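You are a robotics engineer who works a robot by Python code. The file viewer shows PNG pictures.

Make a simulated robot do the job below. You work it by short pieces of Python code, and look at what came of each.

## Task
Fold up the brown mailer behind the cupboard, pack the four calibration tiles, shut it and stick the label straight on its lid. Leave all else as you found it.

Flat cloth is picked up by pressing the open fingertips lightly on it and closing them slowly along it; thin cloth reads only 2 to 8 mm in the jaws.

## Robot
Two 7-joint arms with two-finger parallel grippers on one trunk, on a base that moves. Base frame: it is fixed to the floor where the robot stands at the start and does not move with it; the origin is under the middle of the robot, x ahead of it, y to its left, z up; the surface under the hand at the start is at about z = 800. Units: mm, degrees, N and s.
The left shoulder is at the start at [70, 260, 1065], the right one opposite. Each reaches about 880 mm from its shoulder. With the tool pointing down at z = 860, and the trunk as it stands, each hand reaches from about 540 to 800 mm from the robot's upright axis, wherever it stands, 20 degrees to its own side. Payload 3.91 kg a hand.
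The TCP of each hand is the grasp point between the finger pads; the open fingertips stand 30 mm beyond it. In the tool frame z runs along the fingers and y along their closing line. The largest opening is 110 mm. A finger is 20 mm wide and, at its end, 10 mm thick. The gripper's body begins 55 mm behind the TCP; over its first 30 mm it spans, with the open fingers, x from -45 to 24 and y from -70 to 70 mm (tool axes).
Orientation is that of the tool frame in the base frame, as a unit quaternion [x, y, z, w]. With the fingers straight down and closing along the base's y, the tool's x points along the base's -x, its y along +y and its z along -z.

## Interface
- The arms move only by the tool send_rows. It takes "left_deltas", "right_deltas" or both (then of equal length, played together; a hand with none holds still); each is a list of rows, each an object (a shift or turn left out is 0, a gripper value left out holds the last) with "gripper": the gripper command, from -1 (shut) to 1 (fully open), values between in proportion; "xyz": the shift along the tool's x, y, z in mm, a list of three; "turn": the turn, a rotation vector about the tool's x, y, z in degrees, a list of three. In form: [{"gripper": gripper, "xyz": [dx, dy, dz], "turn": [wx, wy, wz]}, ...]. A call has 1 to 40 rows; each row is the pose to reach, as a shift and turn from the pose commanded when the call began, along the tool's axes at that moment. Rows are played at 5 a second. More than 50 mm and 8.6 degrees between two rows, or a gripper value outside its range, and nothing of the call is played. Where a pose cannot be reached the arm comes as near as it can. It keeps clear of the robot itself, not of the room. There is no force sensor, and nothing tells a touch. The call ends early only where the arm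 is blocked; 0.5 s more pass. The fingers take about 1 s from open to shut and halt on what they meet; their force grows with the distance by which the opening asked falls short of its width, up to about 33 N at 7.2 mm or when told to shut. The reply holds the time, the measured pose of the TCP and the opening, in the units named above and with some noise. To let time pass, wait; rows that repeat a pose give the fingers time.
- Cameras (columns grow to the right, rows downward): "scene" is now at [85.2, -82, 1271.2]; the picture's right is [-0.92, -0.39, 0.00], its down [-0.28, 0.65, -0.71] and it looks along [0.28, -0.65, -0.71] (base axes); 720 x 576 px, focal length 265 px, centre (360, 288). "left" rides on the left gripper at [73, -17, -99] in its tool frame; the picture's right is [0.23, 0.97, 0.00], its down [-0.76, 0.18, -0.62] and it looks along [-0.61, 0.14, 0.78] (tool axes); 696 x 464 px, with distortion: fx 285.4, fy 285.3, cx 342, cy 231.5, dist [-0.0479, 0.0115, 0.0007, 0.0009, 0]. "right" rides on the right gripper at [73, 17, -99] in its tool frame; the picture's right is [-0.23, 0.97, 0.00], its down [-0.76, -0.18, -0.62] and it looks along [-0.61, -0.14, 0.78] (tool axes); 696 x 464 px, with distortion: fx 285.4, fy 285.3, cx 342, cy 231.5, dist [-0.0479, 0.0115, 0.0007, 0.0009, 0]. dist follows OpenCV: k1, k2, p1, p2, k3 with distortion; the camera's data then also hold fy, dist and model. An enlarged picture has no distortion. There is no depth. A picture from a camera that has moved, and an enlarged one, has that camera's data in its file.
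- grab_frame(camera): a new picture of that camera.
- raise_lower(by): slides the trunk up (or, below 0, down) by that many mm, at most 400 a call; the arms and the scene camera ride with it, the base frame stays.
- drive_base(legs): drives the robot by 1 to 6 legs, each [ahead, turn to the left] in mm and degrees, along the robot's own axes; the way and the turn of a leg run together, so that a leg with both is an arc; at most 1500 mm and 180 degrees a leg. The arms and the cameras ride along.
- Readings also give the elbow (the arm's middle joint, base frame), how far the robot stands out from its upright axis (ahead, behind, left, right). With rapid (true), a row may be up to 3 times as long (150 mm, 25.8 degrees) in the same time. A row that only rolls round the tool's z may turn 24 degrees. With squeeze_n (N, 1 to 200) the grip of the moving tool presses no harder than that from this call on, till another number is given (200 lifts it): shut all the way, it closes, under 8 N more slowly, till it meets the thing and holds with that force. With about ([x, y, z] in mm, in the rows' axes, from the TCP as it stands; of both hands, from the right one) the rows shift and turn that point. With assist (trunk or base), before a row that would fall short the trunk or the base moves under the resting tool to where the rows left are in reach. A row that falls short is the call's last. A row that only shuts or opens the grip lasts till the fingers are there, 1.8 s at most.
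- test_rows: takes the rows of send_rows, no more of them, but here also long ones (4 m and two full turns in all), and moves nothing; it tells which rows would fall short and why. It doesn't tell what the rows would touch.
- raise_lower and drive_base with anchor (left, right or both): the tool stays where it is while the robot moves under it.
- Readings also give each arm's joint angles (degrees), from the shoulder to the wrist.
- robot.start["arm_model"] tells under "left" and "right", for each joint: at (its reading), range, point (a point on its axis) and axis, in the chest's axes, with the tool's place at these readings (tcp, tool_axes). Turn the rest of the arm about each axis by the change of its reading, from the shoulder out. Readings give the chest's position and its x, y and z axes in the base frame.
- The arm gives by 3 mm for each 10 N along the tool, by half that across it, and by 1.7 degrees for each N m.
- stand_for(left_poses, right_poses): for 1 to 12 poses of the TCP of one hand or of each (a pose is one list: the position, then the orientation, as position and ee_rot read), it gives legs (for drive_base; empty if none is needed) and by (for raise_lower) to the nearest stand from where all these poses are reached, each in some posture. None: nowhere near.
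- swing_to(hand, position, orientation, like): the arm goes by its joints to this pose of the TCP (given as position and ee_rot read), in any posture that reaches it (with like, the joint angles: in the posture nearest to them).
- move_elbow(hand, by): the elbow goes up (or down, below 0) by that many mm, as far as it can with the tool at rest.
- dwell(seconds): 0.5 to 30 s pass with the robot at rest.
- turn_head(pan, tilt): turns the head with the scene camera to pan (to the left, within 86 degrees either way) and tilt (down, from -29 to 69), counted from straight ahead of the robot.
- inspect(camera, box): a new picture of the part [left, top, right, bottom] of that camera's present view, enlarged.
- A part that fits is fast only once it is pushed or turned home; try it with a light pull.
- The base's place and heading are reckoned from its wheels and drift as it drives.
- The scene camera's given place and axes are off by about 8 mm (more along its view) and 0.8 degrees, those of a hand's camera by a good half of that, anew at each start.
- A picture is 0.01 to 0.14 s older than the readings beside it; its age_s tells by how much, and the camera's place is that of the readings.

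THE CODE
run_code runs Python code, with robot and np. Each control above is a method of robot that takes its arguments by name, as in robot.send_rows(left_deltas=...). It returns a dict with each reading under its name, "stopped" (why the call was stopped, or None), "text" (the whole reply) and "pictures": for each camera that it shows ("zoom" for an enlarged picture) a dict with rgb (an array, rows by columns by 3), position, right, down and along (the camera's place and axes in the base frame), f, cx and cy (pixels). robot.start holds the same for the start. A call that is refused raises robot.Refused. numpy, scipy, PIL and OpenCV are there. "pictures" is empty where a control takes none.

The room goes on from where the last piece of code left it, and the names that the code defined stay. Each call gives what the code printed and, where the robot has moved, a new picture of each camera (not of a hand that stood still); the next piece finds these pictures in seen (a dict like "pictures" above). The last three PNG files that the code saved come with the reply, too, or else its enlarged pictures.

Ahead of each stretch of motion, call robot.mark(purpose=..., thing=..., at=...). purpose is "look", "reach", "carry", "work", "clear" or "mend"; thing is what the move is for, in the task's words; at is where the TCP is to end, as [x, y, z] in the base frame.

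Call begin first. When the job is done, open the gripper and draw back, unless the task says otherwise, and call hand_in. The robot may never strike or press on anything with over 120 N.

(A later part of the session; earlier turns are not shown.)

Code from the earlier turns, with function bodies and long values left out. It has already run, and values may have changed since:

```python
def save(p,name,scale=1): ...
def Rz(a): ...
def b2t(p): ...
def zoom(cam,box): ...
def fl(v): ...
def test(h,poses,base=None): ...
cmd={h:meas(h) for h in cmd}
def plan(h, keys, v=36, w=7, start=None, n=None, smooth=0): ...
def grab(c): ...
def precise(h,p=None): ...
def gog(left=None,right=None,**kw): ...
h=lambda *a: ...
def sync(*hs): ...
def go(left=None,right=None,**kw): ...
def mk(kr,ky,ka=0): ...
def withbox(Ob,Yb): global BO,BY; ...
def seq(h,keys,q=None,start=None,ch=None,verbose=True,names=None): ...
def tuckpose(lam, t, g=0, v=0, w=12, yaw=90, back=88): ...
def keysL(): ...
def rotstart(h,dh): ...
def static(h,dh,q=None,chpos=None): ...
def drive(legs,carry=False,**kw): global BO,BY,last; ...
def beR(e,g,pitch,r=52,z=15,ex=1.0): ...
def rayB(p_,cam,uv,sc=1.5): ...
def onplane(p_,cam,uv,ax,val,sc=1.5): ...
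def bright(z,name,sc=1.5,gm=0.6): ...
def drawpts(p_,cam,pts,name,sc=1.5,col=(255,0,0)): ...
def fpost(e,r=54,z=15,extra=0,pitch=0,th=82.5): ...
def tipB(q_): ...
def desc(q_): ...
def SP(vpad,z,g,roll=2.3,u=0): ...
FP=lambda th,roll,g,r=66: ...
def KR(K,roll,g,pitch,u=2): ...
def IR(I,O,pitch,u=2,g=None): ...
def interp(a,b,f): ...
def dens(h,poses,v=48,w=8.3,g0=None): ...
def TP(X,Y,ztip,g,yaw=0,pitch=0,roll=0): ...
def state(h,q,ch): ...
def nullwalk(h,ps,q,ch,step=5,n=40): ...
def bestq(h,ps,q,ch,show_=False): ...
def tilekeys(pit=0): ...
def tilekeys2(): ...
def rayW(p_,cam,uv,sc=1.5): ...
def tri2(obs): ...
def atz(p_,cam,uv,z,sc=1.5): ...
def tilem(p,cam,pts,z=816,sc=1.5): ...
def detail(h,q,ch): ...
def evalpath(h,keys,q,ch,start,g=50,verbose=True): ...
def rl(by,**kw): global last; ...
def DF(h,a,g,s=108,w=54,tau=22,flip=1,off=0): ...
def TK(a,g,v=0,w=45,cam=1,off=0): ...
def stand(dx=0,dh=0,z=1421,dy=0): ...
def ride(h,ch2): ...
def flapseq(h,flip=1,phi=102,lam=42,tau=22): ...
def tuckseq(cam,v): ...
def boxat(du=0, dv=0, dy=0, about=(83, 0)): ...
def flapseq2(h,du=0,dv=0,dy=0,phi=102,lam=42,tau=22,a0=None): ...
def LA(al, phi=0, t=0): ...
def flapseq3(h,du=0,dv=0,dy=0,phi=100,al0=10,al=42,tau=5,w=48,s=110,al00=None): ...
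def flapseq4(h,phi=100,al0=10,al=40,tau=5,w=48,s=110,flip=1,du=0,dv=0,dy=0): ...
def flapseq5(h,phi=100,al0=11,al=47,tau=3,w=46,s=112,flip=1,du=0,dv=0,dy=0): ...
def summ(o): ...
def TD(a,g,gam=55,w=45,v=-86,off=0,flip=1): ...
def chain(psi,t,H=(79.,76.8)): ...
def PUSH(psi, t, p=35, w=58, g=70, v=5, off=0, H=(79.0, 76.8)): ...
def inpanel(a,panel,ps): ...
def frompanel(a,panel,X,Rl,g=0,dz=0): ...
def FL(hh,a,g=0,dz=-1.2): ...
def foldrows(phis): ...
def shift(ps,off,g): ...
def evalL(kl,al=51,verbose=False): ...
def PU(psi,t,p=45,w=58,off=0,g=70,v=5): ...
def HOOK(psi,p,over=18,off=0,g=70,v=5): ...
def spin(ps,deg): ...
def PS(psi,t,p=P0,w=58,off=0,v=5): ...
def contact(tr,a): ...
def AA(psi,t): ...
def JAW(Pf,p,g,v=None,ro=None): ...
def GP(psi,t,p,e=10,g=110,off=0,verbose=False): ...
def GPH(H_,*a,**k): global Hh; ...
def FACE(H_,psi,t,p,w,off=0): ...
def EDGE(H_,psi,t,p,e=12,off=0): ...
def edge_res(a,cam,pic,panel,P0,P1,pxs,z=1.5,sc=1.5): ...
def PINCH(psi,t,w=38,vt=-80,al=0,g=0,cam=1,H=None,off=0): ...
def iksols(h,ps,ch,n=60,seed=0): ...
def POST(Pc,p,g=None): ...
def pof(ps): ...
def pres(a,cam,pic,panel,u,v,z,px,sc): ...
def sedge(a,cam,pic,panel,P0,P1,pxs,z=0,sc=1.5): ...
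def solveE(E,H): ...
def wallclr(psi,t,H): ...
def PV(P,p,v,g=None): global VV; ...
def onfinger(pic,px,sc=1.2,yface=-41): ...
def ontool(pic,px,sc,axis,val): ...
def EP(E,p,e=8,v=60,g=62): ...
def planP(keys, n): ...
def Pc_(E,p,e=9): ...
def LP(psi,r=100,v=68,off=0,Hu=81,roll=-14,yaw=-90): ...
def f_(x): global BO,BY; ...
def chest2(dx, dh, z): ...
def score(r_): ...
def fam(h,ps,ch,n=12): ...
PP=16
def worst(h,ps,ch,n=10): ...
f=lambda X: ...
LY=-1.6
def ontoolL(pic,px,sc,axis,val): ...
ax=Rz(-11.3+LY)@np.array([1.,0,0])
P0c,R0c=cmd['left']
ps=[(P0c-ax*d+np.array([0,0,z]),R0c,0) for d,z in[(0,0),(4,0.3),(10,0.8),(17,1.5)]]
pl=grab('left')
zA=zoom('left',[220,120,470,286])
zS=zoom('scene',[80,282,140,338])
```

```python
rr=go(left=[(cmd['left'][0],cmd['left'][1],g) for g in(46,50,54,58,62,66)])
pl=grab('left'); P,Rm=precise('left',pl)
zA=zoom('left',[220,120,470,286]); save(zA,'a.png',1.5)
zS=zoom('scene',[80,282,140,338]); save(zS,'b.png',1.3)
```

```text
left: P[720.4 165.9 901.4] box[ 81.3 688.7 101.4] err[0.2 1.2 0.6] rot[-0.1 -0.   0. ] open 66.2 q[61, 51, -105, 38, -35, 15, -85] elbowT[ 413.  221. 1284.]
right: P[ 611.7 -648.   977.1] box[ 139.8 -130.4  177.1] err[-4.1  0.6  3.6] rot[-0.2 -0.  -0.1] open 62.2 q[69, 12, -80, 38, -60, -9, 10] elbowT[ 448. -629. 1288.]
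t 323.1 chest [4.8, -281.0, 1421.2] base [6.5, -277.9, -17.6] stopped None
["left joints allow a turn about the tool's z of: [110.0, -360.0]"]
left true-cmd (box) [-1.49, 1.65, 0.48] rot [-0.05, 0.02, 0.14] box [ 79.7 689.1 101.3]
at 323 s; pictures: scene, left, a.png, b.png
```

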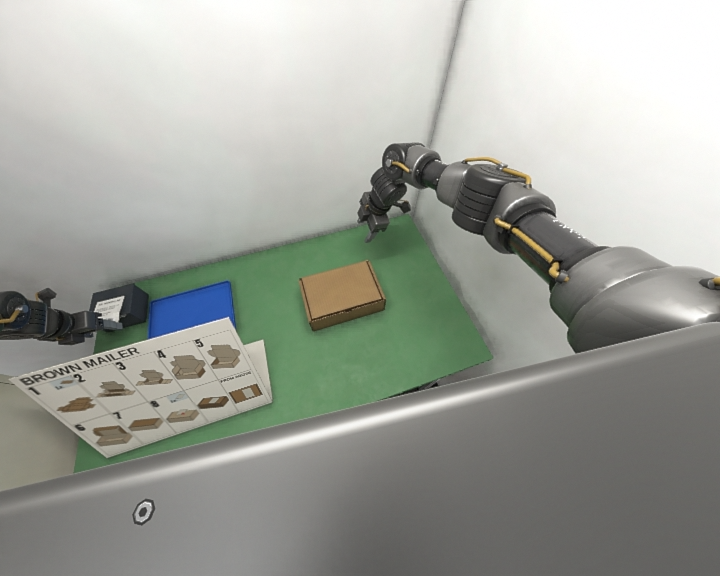

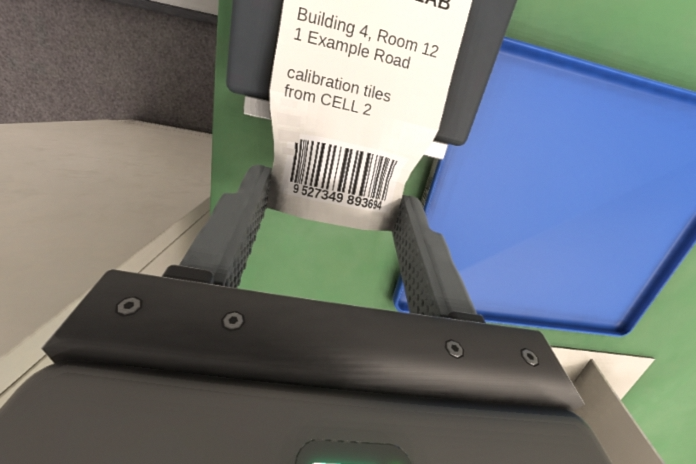

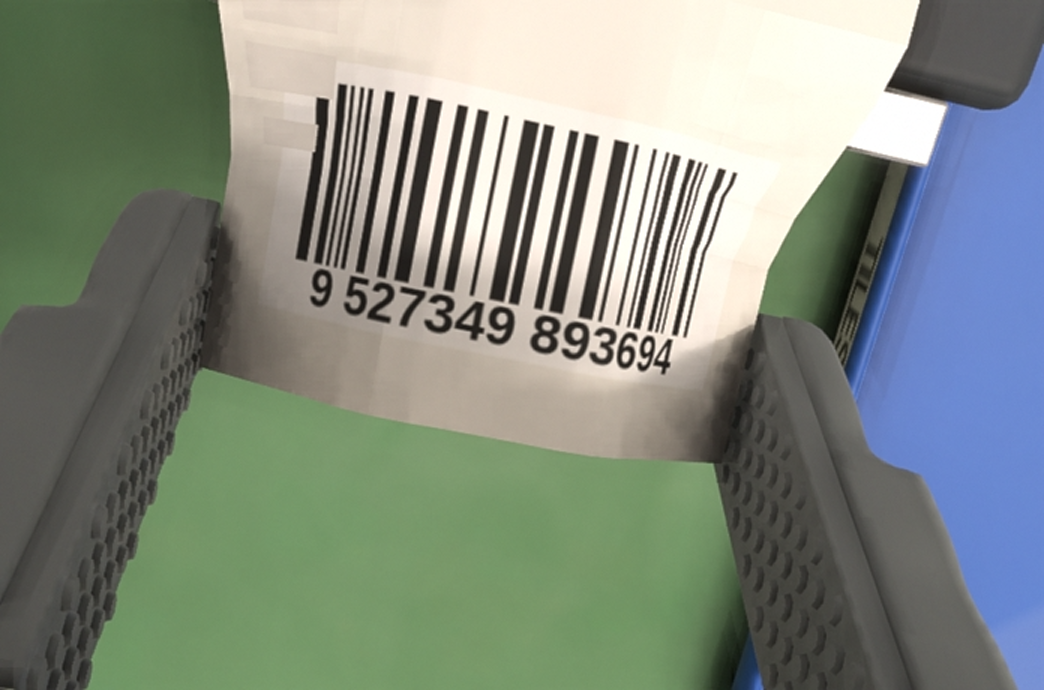

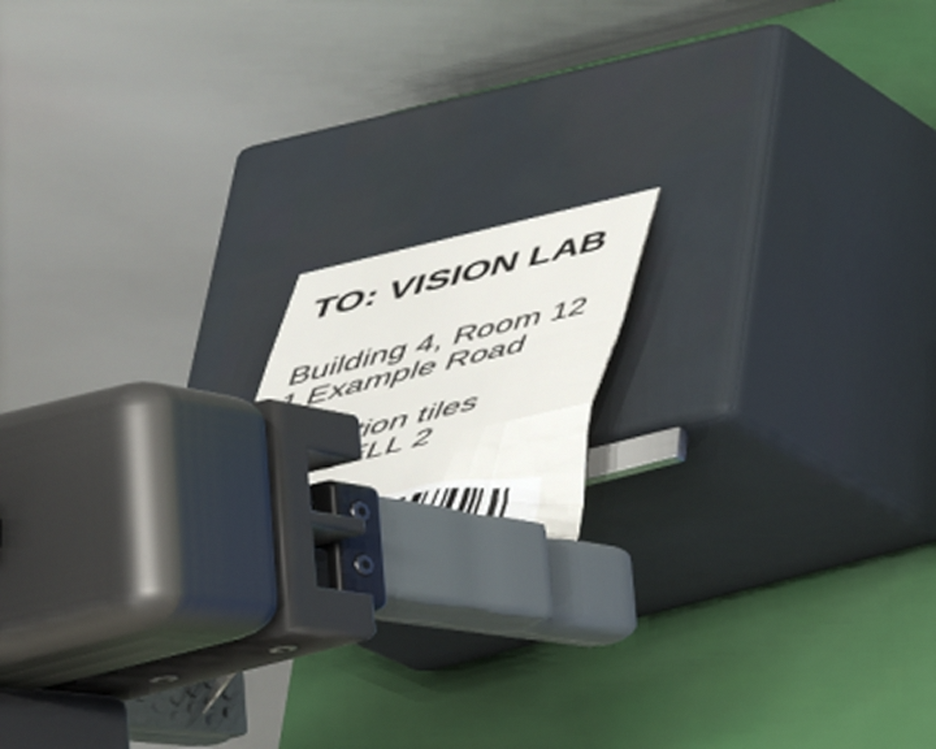

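```python
P0c,R0c=cmd['left']
ps=[(P0c+ax*d+np.array([0,0,z]),R0c,66) for d,z in[(1,5),(3,14),(6,25),(9,35)]]
robot.mark(purpose='carry',thing='label',at=fl(ps[-1][0]))
rr=gog(left=ps)
pl=grab('left'); P,Rm=precise('left',pl)
zA=zoom('left',[220,120,470,286]); save(zA,'a.png',1.5)
zS=zoom('scene',[72,276,132,332]); save(zS,'b.png',1.3)
```

```text
left: P[727.5 164.8 937.6] box[ 88.5 689.  137.6] err[-1.6  1.7  1.8] rot[-0. -0.  0.] open 66.2 q[66, 54, -105, 43, -39, 12, -86] elbowT[ 414.  237. 1312.]
right: P[ 611.7 -648.1  977. ] box[ 139.8 -130.5  177. ] err[-4.1  0.5  3.5] rot[-0.2 -0.  -0.1] open 62.2 q[69, 12, -80, 38, -60, -9, 10] elbowT[ 448. -629. 1288.]
t 324.3 chest [4.8, -281.1, 1421.1] base [6.5, -277.9, -17.6] stopped None
["left joints allow a turn about the tool's z of: [110.0, -360.0]"]
left true-cmd (box) [-1.62, -0.18, 0.8] rot [-0.11, 0.02, 0.22] box [ 88.5 687.1 136.6]
at 324 s; pictures: scene, left, a.png, b.png
```

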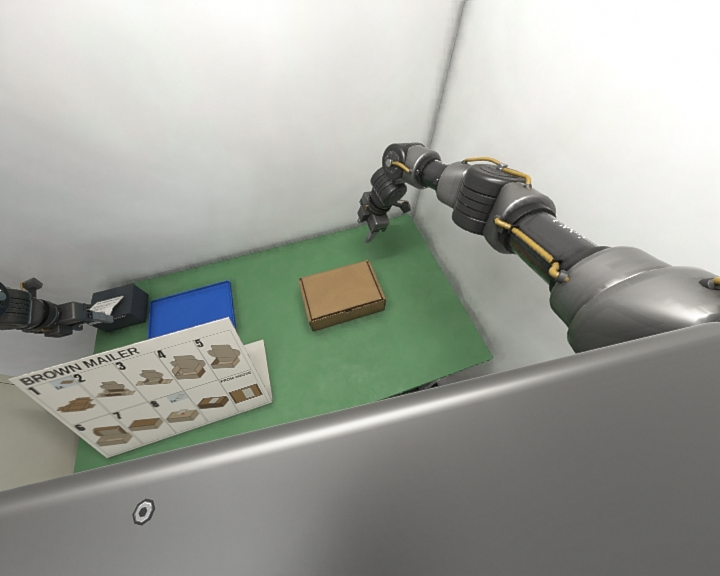

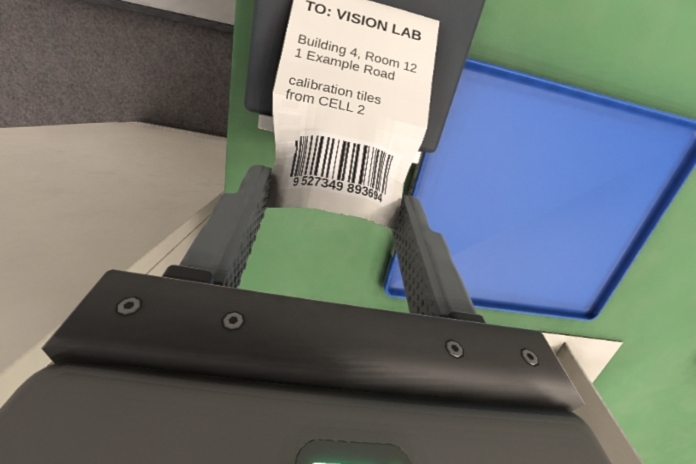

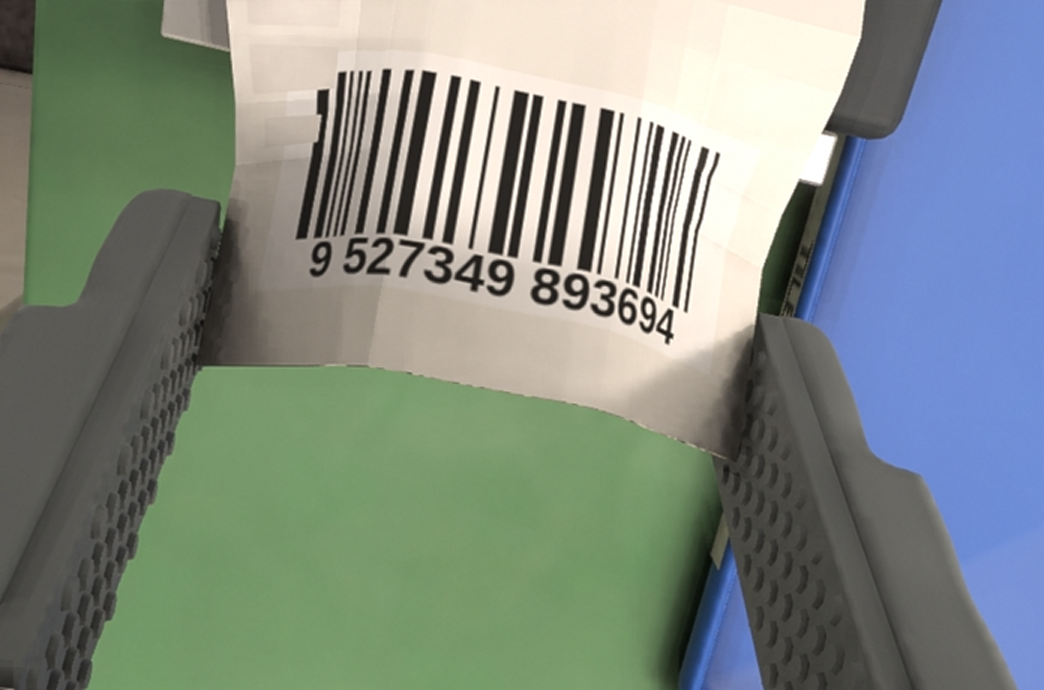

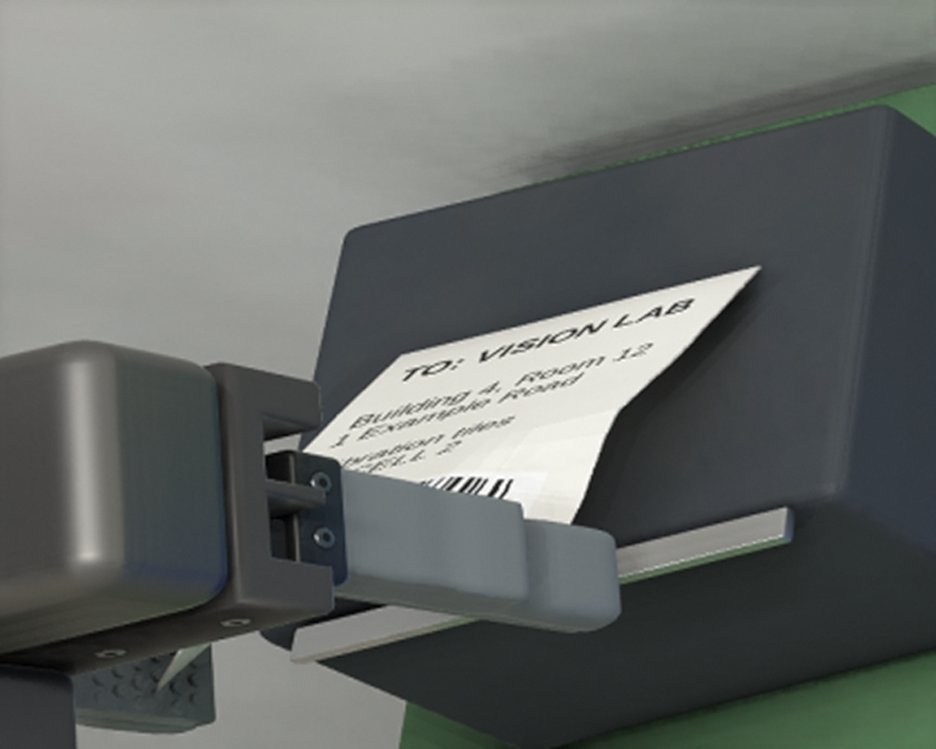

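```python
for g,a_,b_ in[(76,(168,350),(746,461)),(56,(245,375),(682,457)),(42,(300,385),(633,453)),(66,(203,368),(716,463)),(66,(200,367),(727,459))]:
    print(g,ontoolL(zA,a_,1.5,1,-g/2),ontoolL(zA,b_,1.5,1,g/2))
zB=zoom('left',[250,0,470,146]); save(zB,'c.png',1.5)
save(pl,'l.png',1.5)
for nm,obs in dict(RR=[(pl,'left',(439,21),1),(zS,'scene',(761,266),1.3)],kinkR=[(pl,'left',(427,126),1),(zS,'scene',(619,410),1.3)]).items():
    X,e=tri2(obs); print(nm,b2t(X).round(1),round(e,1))
for px in[(761,266),(401,354)]: print(b2t(atz(zS,'scene',px,876,1.3)).round(1))
print('tips',[b2t(P+Rm@np.array([x,33,30])).round(1) for x in(-10,10)])
```

```text
76 [-11.3 -38.   26.2] [-8.6 38.  21.5]
56 [-12.1 -28.   25. ] [-6.8 28.  17.4]
42 [-12.6 -21.   25.7] [-5.9 21.  15.1]
66 [-10.7 -33.   22.9] [-7.6 33.  18.5]
66 [ -8.9 -33.   20.5] [-4.6 33.  15.7]
RR [785.6 262.8 877.1] 0.0
kinkR [731.9 264.5 907.8] 0.7
[786.6 263.7 876. ]
[788.3 339.7 876. ]
tips [array([679. , 269.5, 904.9]), array([698.2, 269. , 910.4])]
at 324 s; pictures: c.png, l.png
```

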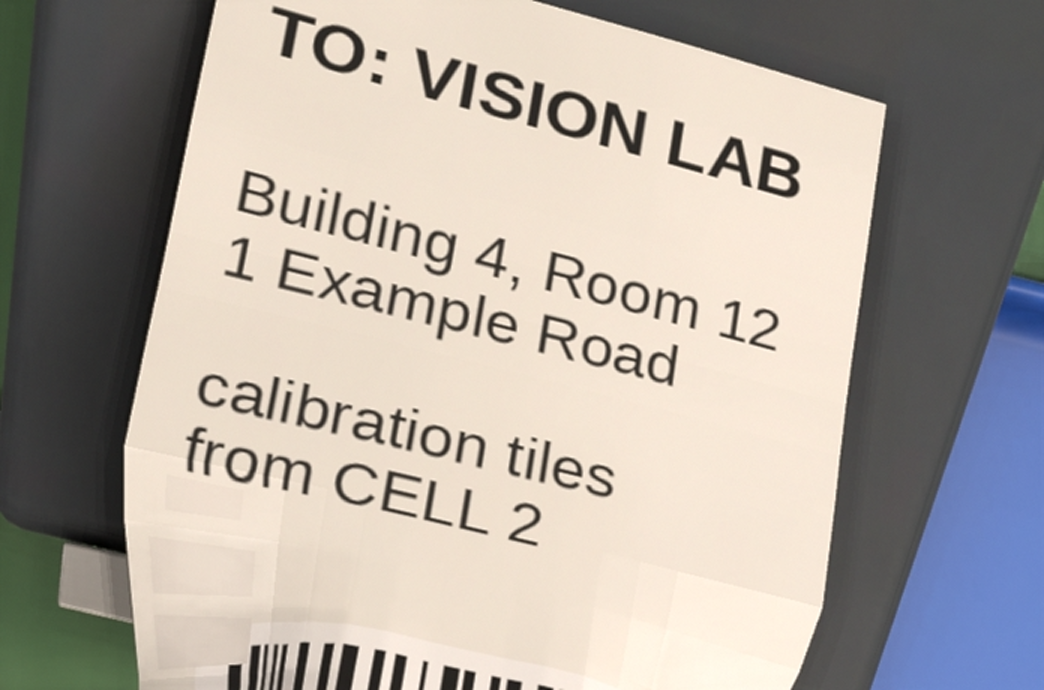

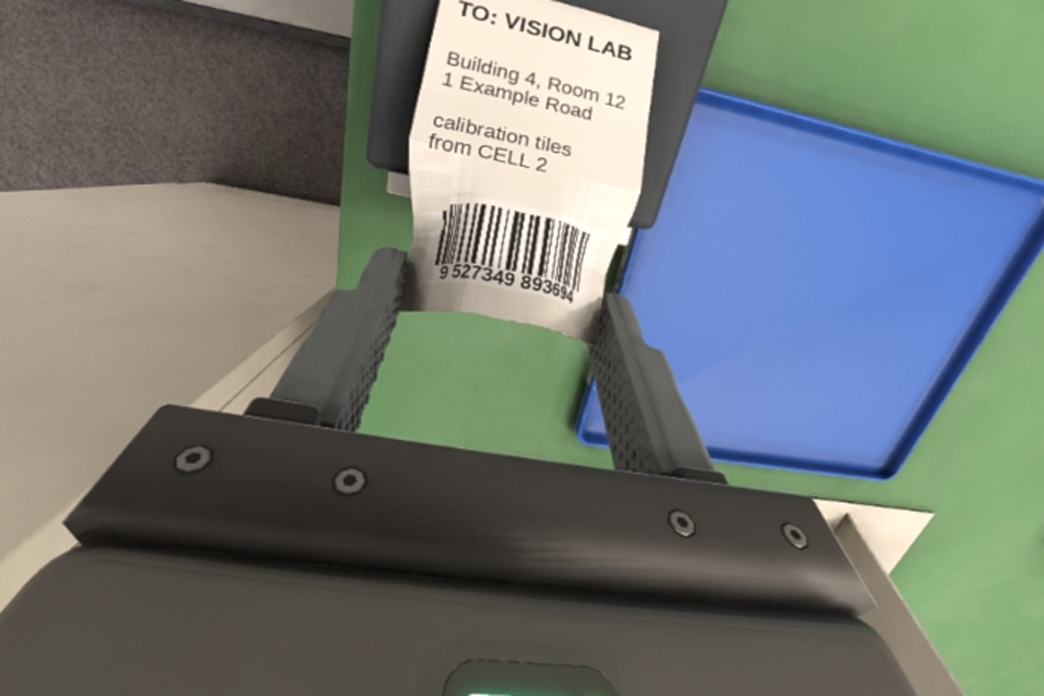

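```python
P0c,R0c=cmd['left']
ps=[(P0c+ax*d+np.array([0,0,z]),R0c,66) for d,z in[(3,9),(8,20),(14,31),(21,42)]]
robot.mark(purpose='carry',thing='label',at=fl(ps[-1][0]))
rr=gog(left=ps)
pl=grab('left'); P,Rm=precise('left',pl)
zA=zoom('left',[220,60,470,226]); save(zA,'a.png',1.5)
zS=zoom('scene',[62,268,132,332]); save(zS,'b.png',1.3)
```

```text
left: P[749.3 160.1 977.1] box[110.8 688.8 177.1] err[-0.3  2.  -0.7] rot[-0.1 -0.   0. ] open 66.2 q[72, 53, -106, 42, -44, 13, -87] elbowT[ 426.  229. 1334.]
right: P[ 611.8 -648.2  976.9] box[ 139.9 -130.6  176.9] err[-4.   0.5  3.4] rot[-0.2 -0.  -0.1] open 62.2 q[69, 12, -80, 38, -60, -9, 10] elbowT[ 448. -629. 1288.]
t 325.7 chest [4.8, -281.3, 1421.1] base [6.5, -277.9, -17.6] stopped None
["left joints allow a turn about the tool's z of: [110.0, -360.0]"]
left true-cmd (box) [0.42, 1.87, -0.03] rot [-0.08, 0.12, -0.03] box [111.6 688.7 177.8]
at 326 s; pictures: scene, left, a.png, b.png
```

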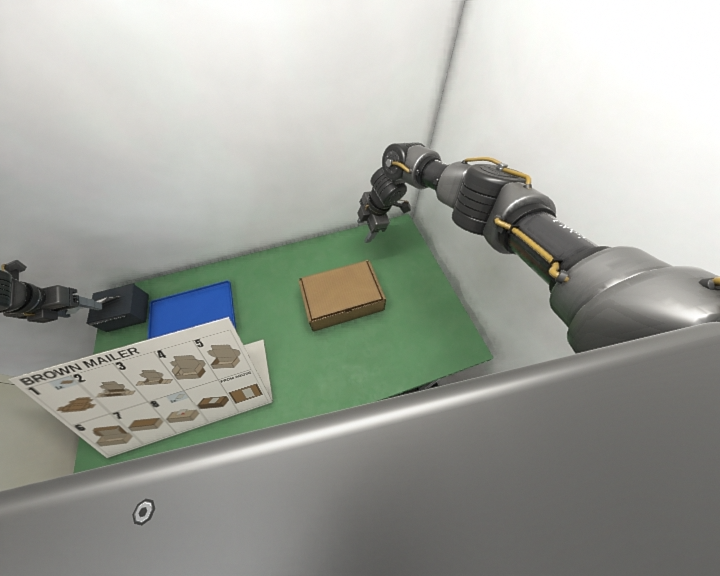

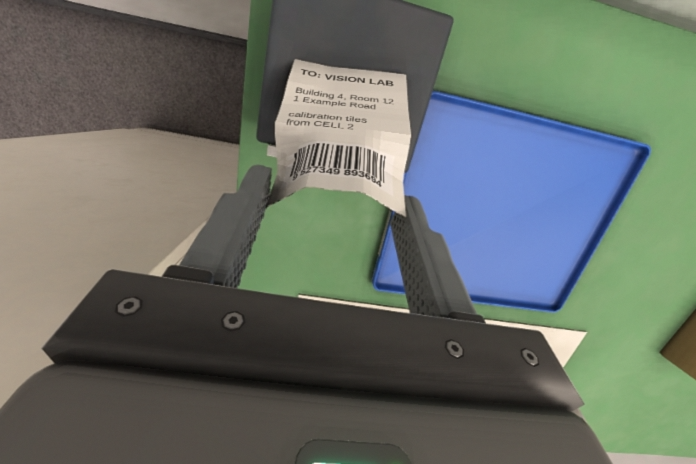

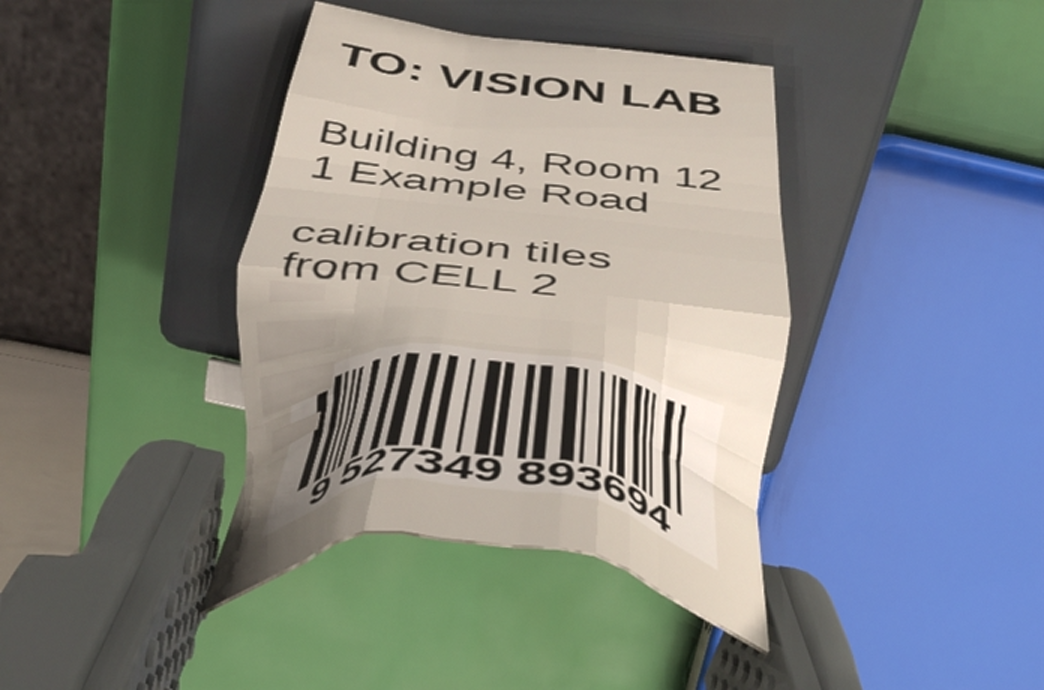

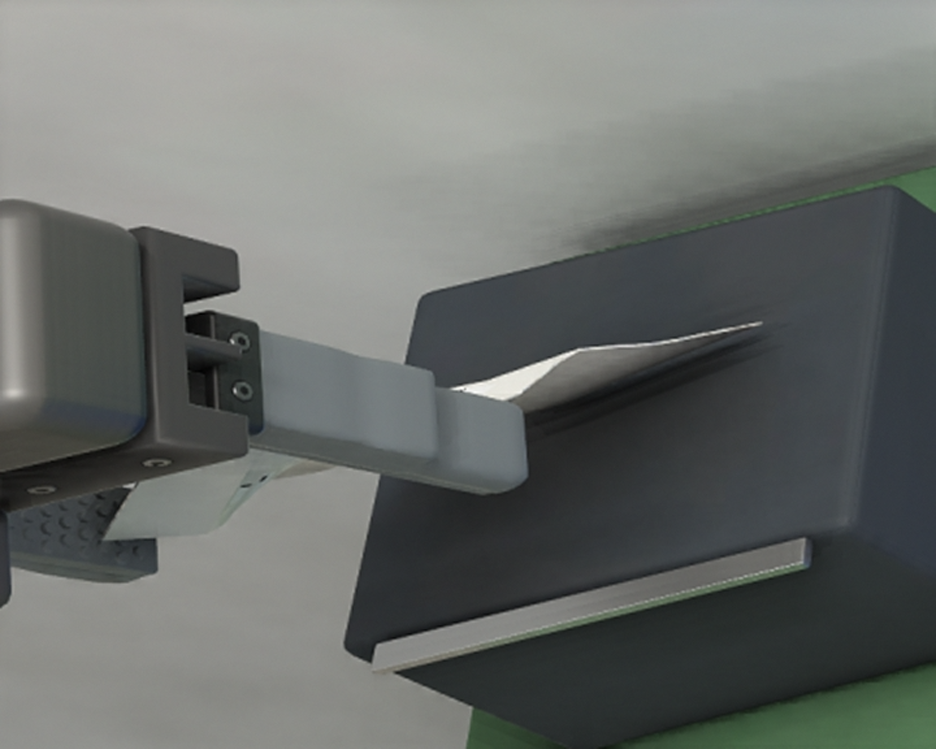

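```python
print('front corners',ontoolL(zA,(203,612),1.5,1,-32.3),ontoolL(zA,(768,652),1.5,1,33))
for nm,obs in dict(FL=[(zA,'left',(203,612),1.5),(zS,'scene',(104,540),1.3)],RR=[(zA,'left',(773,67),1.5),(zS,'scene',(762,323),1.3)],kinkR=[(zA,'left',(790,317),1.5),(zS,'scene',(578,349),1.3)]).items():
    X,e=tri2(obs); print(nm,b2t(X).round(1),(Rm.T@(X-P)).round(1),round(e,1))
print('RL',b2t(atz(zA,'left',(315,2),876,1.5)).round(1))
print('tips',[b2t(P+Rm@np.array([x,0,30])).round(1) for x in(-10,10)])
zC=zoom('left',[250,140,330,220]); save(zC,'a.png',1.2)
zD=zoom('left',[365,160,445,240]); save(zD,'b.png',1.2)
```

```text
front corners [ -4.2 -32.3  14.8] [ 8.  33.  10.5]
FL [704.7 336.3 962. ] [ -4.7 -32.5  15.3] 0.2
RR [785.5 265.4 880.8] [ 52.7  36.7 115.7] 0.0
kinkR [749.3 267.  931.9] [31.9 35.7 56.6] 0.0
RL [780.3 340.5 876. ]
tips [array([702.7, 303.9, 946.2]), array([722. , 303.4, 951.7])]
at 326 s; pictures: a.png, b.png
```

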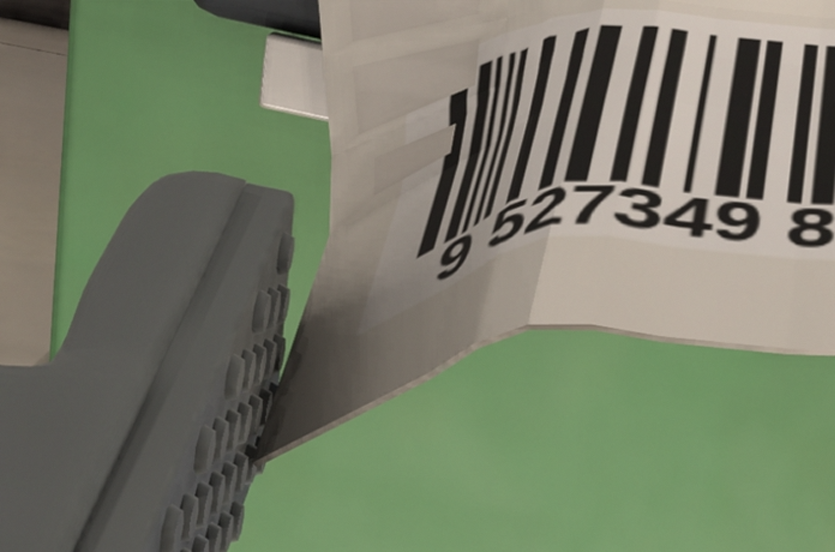

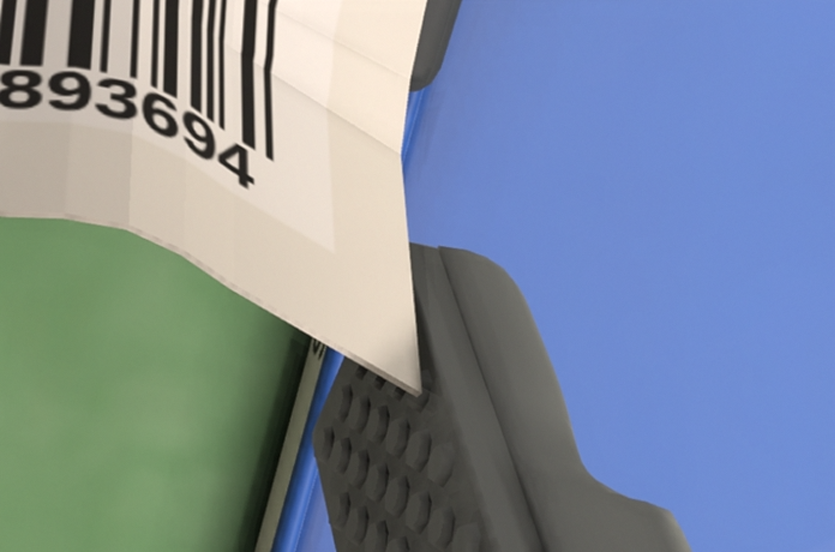

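```python
ks=[TP(X,302.2+(699-X)*0.028,z,66,yaw=180+LY,pitch=-PP) for X,z in[(700,930),(690,908),(685,886),(685,865)]]
ps=plan('left',ks,v=14,w=4)
ps+= [(ps[-1][0],ps[-1][1],g) for g in(72,80,90)]
robot.mark(purpose='mend',thing='label',at=fl(ps[-1][0]))
rr=gog(left=ps)
pl=grab('left'); P,Rm=precise('left',pl)
zA=zoom('left',[220,110,470,276]); save(zA,'a.png',1.5)
zS=zoom('scene',[80,282,140,338]); save(zS,'b.png',1.3)
```

```text
left: P[721.9 165.2 895.1] box[ 82.9 688.3  95.1] err[-1.2  0.9  1.3] rot[-0.3  0.3 -0.2] open 90.2 q[60, 48, -105, 33, -34, 17, -86] elbowT[ 421.  206. 1278.]
right: P[ 611.4 -648.   977.3] box[ 139.5 -130.4  177.3] err[-4.4  0.6  3.8] rot[-0.2 -0.  -0.1] open 62.2 q[69, 12, -80, 38, -60, -9, 10] elbowT[ 448. -629. 1288.]
t 328.7 chest [4.3, -281.0, 1421.2] base [6.5, -277.9, -17.6] stopped None
["left joints allow a turn about the tool's z of: [120.0, -290.0]"]
left true-cmd (box) [-1.46, 0.95, 0.17] rot [-0.19, 0.22, -0.15] box [ 82.7 688.4  94. ]
at 329 s; pictures: scene, left, a.png, b.png
```

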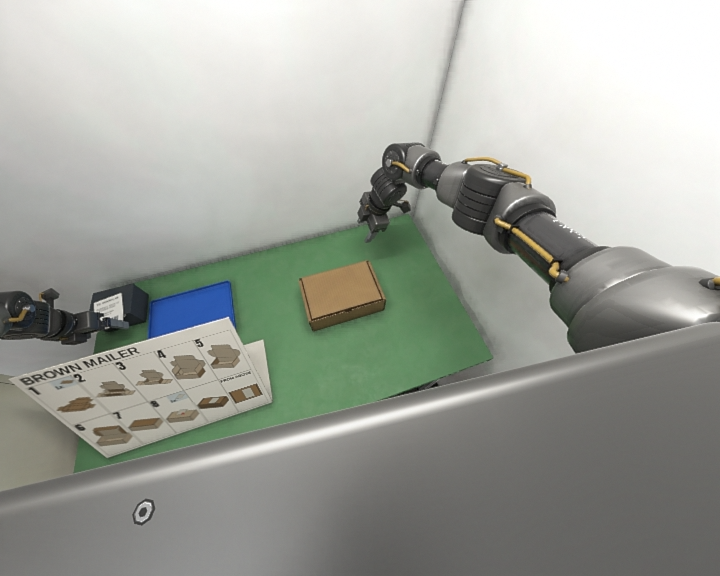

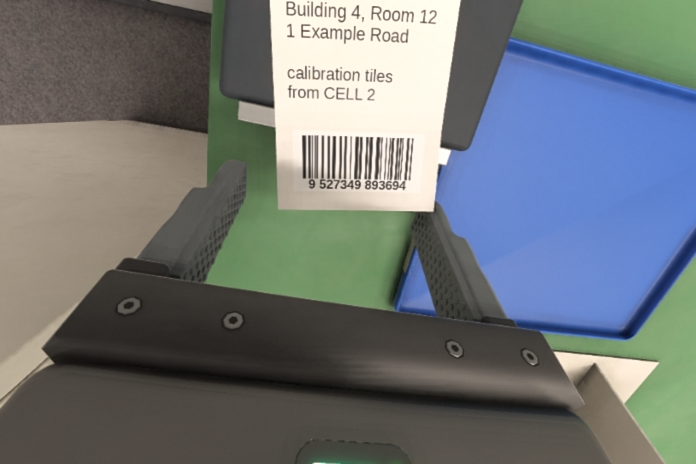

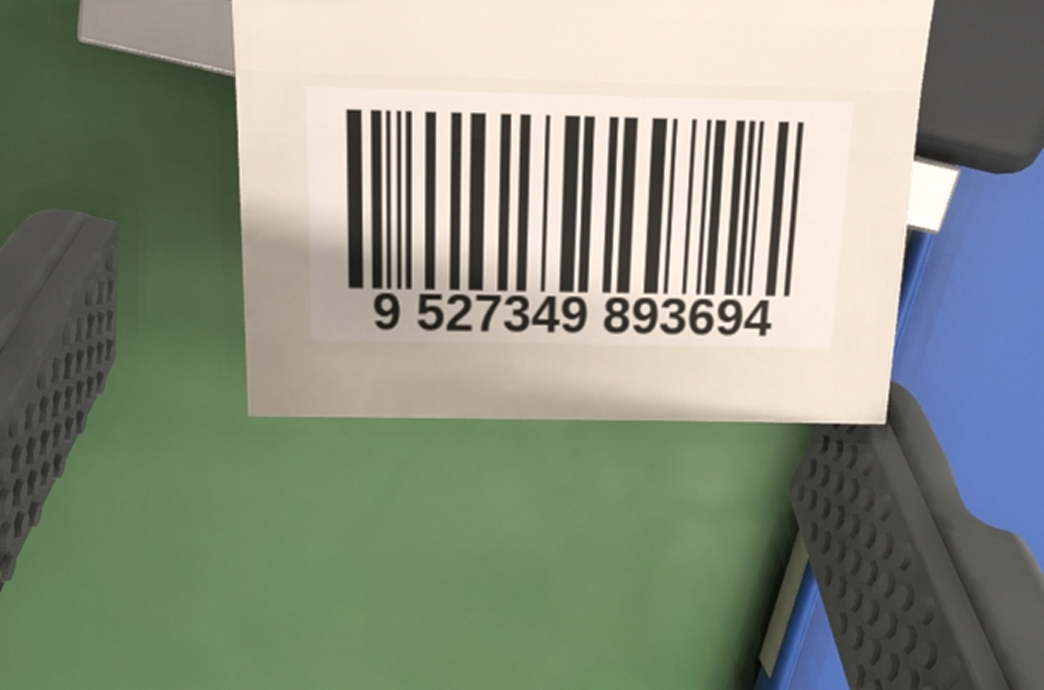

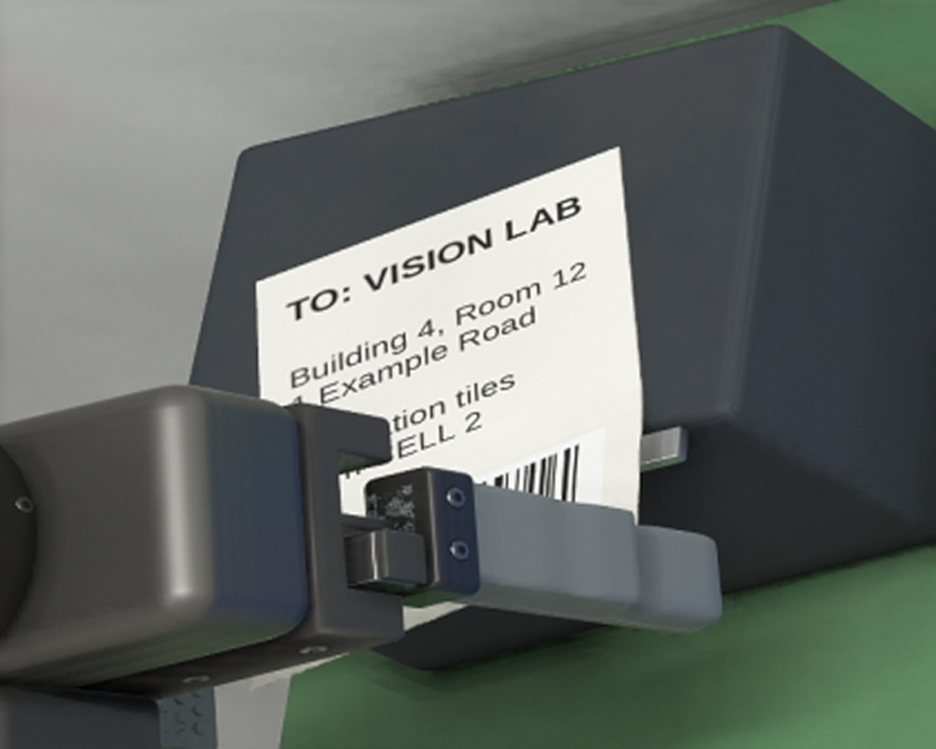

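```python
zB=zoom('left',[250,0,470,146]); save(zB,'c.png',1.5)
Pt={k:b2t(atz(zA,'left',px,876,1.5)) for k,px in dict(FL=(248,415),FR=(886,424),L1=(232,0),R1=(934,0),barL=(79,39),barR=(938,232)).items()}
print({k:v[:2].round(1).tolist() for k,v in Pt.items()},'w',np.linalg.norm(Pt['FL']-Pt['FR']).round(1),[round(np.degrees(np.arctan2(*(Pt[b_]-Pt[a_])[1::-1])),2) for a_,b_ in(('FL','L1'),('FR','R1'),('FR','FL'))])
for nm,px in dict(RR=(620,147),RL=(256,281),kink=(640,378),FL=(247,687)).items(): print(nm,b2t(atz(zS,'scene',px,876,1.3)).round(1))
for y in(-45,45): print([b2t(P+Rm@np.array([x,y,z])).round(1) for x,z in((-10,30),(10,30),(10,21))])
print(b2t(tri2([(zA,'left',(248,415),1.5),(zS,'scene',(247,687),1.3)])[0]).round(1))
```

```text
{'FL': [674.9, 330.5], 'FR': [686.9, 253.0], 'L1': [720.2, 336.9], 'R1': [734.4, 263.2], 'barL': [713.4, 352.1], 'barR': [710.7, 254.4]} w 78.5 [np.float64(7.94), np.float64(12.13), np.float64(98.8)]
RR [800.5 272.4 876. ]
RL [789.  347.9 876. ]
kink [733.8 262.1 876. ]
FL [681.  335.1 876. ]
[array([675.1, 348.7, 862.6]), array([694.4, 348.1, 868.1]), array([691.9, 348.2, 876.7])]
[array([672.5, 258.8, 862.2]), array([691.7, 258.2, 867.7]), array([689.3, 258.2, 876.3])]
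[677.  330.  881.8]
at 329 s; pictures: c.png
```

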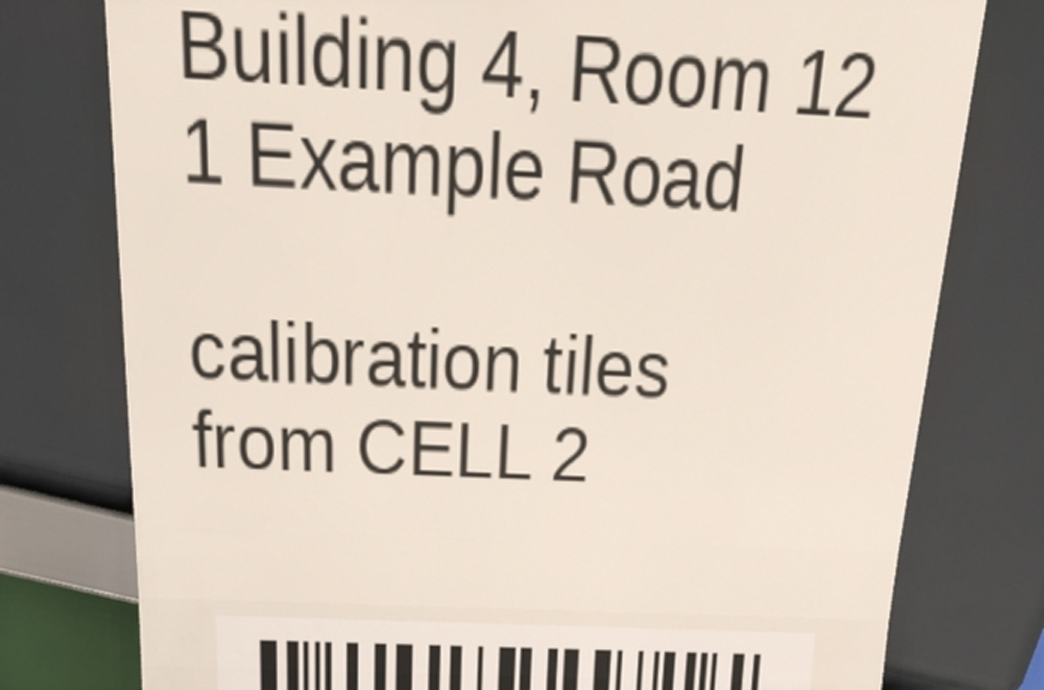

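```python
LY=8.8; PP=10
ks=[TP(683,295,865,98,yaw=180-1,pitch=-16),TP(687,293.5,866,98,yaw=180+4,pitch=-13.5),TP(692,293.3,867,94,yaw=180+LY,pitch=-PP)]
o=seq('left',ks)
print(test('left',ks))
robot.mark(purpose='mend',thing='label',at=fl(ks[-1][0]))
rr=gog(left=[ks[0],ks[0],ks[1],ks[2]])
pl=grab('left'); P,Rm=precise('left',pl)
zA=zoom('left',[220,110,470,276]); save(zA,'a.png',1.5)
zS=zoom('scene',[80,282,140,338]); save(zS,'b.png',1.3)
```

```text
l 0 [60, 50, -103, 38, -35, 14, -85] e 0.0 wall 751 back 132 cup 66 board 79 table 136 trunk 170
l 1 [61, 45, -105, 29, -39, 18, -82] e 0.0 wall 745 back 124 cup 73 board 87 table 137 trunk 163
l 2 [61, 36, -122, 12, -35, 36, -69] e 0.1 wall 730 back 113 cup 84 board 89 table 139 trunk 144
every row is in reach
left: P[730.  153.5 898.1] box[ 93.2 678.5  98.1] err[-1.   0.3  1.6] rot[-0.3 -0.1  0.2] open 93.2 q[61, 36, -122, 12, -36, 36, -70] elbowT[ 454.  145. 1249.]
right: P[ 611.5 -648.5  976.7] box[ 139.7 -130.9  176.7] err[-4.2  0.1  3.2] rot[-0.1  0.  -0.3] open 62.2 q[69, 12, -80, 38, -60, -9, 11] elbowT[ 446. -628. 1289.]
t 329.9 chest [5.0, -281.8, 1419.3] base [6.5, -277.9, -17.6] stopped None
["left joints allow a turn about the tool's z of: [130.0, -240.0]"]
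left true-cmd (box) [-1.53, -1.19, 0.9] rot [-0.36, 0.03, 0.28] box [ 92.7 677.   97.4]
at 330 s; pictures: scene, left, a.png, b.png
```

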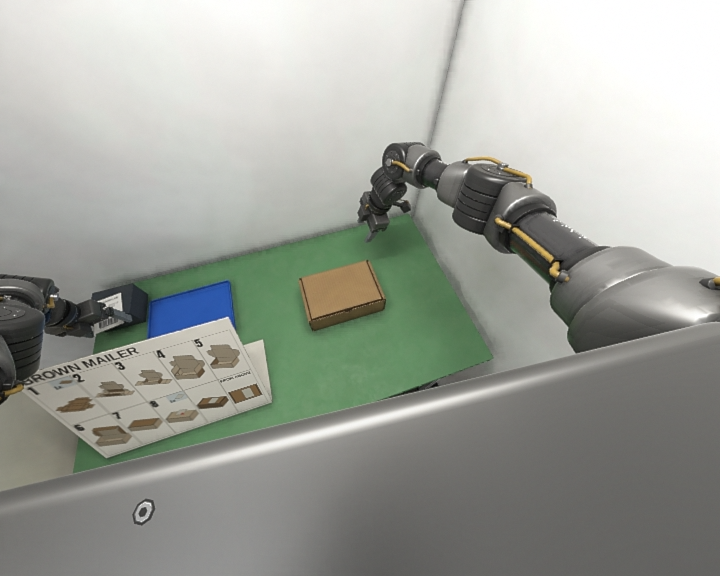

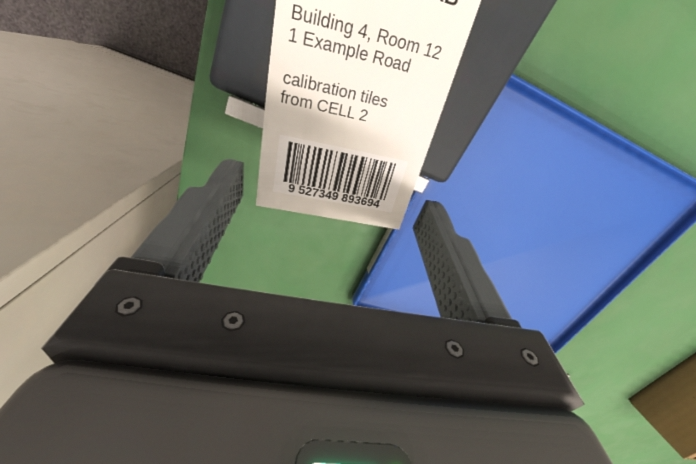

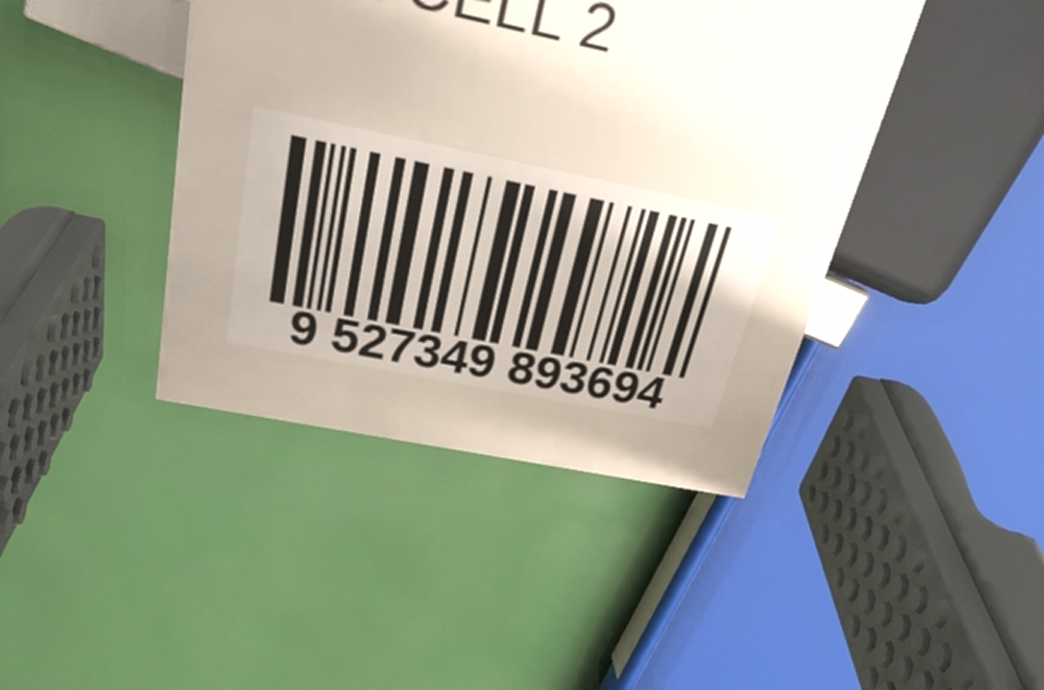

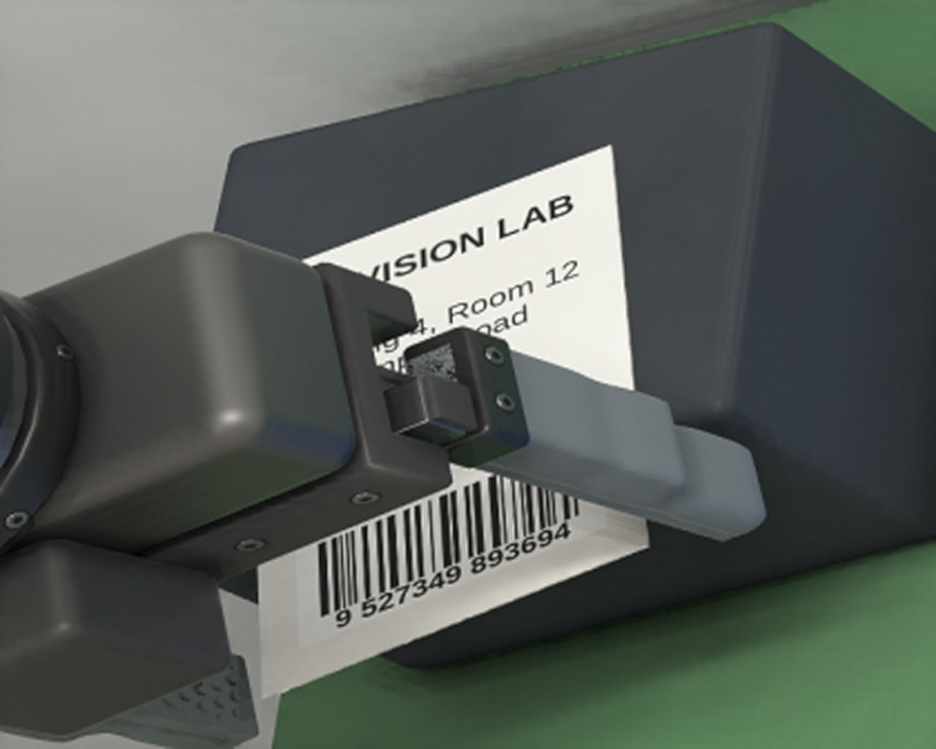

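```python
for nm,obs in dict(FL=[(zA,'left',(157,399),1.5),(zS,'scene',(262,699),1.3)],FR=[(zA,'left',(745,498),1.5),(zS,'scene',(649,547),1.3)]).items():
    X,e=tri2(obs); print(nm,b2t(X).round(1),(Rm.T@(X-P)).round(1),round(e,1))
for z in(876,878,880,882):
    Pt={k:atz(zA,'left',px,z,1.5) for k,px in dict(FL=(157,399),FR=(745,498),L1=(188,0),R1=(926,0)).items()}
    print(z,'w',np.linalg.norm(Pt['FL']-Pt['FR']).round(2),{k:(Rm.T@(v-P)).round(1).tolist() for k,v in Pt.items()})
print('bar',[(Rm.T@(atz(zA,'left',px,875.5,1.5)-P)).round(1) for px in[(837,347),(803,335)]])
print('RR',b2t(atz(zS,'scene',(612,145),876,1.3)).round(1))
```

```text
FL [675.4 328.6 877. ] [ -7.2 -38.2  18.2] 0.4
FR [687.1 254.  876.6] [-7.8 37.2 21.1] 0.3
876 w 75.74 {'FL': [-7.7, -38.0, 19.2], 'FR': [-8.0, 37.7, 21.7], 'L1': [37.1, -38.5, 26.9], 'R1': [53.2, 37.3, 32.2]}
878 w 74.59 {'FL': [-6.4, -37.7, 17.4], 'FR': [-6.7, 36.9, 19.8], 'L1': [37.7, -38.2, 25.0], 'R1': [53.6, 36.5, 30.2]}
880 w 73.43 {'FL': [-5.1, -37.3, 15.6], 'FR': [-5.3, 36.1, 18.0], 'L1': [38.3, -37.8, 23.1], 'R1': [54.0, 35.7, 28.2]}
882 w 72.28 {'FL': [-3.8, -37.0, 13.8], 'FR': [-4.0, 35.3, 16.2], 'L1': [38.9, -37.5, 21.2], 'R1': [54.3, 34.9, 26.2]}
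bar [array([14. , 42.4, 26.1]), array([14.7, 37.6, 26.1])]
RR [800.3 272.6 876. ]
at 330 s; pictures: none, as the robot has not moved
```

```python
def LTP(X,Y,z,g,yawT,p): return spin(TP(X,Y,z,g,yaw=180,pitch=-p),yawT)
sync('left'); tl=b2t(cmd['left'][0]+cmd['left'][1][:,2]*30); print(tl)
base_=LTP(tl[0]+1.8,tl[1]+0.1,865.5,0,8.7,PP)
ps=[(base_[0],base_[1],g) for g in(86,79,74,69,64,59,54)]
robot.mark(purpose='mend',thing='label',at=fl(base_[0]))
rr=gog(left=ps,squeeze_n=6)
pl=grab('left'); P,Rm=precise('left',pl)
zA=zoom('left',[220,110,470,276]); save(zA,'a.png',1.5)
zS=zoom('scene',[80,282,140,338]); save(zS,'b.png',1.3)
```

```text
[690.4 292.  867.9]
left: P[733.3 152.5 895.3] box[ 96.7 678.1  95.3] err[2.1 2.  0.3] rot[ 0.2  0.1 -0.3] open 54.4 q[61, 36, -123, 14, -35, 34, -68] elbowT[ 454.  146. 1251.]
right: P[ 611.7 -648.1  977.1] box[ 139.8 -130.5  177.1] err[-4.1  0.5  3.6] rot[-0.2 -0.  -0.1] open 62.2 q[69, 12, -80, 38, -60, -9, 11] elbowT[ 448. -628. 1287.]
t 338.4 chest [5.2, -281.3, 1419.5] base [6.5, -277.9, -17.6] stopped None
["left joints allow a turn about the tool's z of: [120.0, -240.0]"]
left true-cmd (box) [2.43, 1.51, -1.27] rot [0.22, 0.04, -0.25] box [ 97.  677.7  93.8]
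at 338 s; pictures: scene, left, a.png, b.png
```

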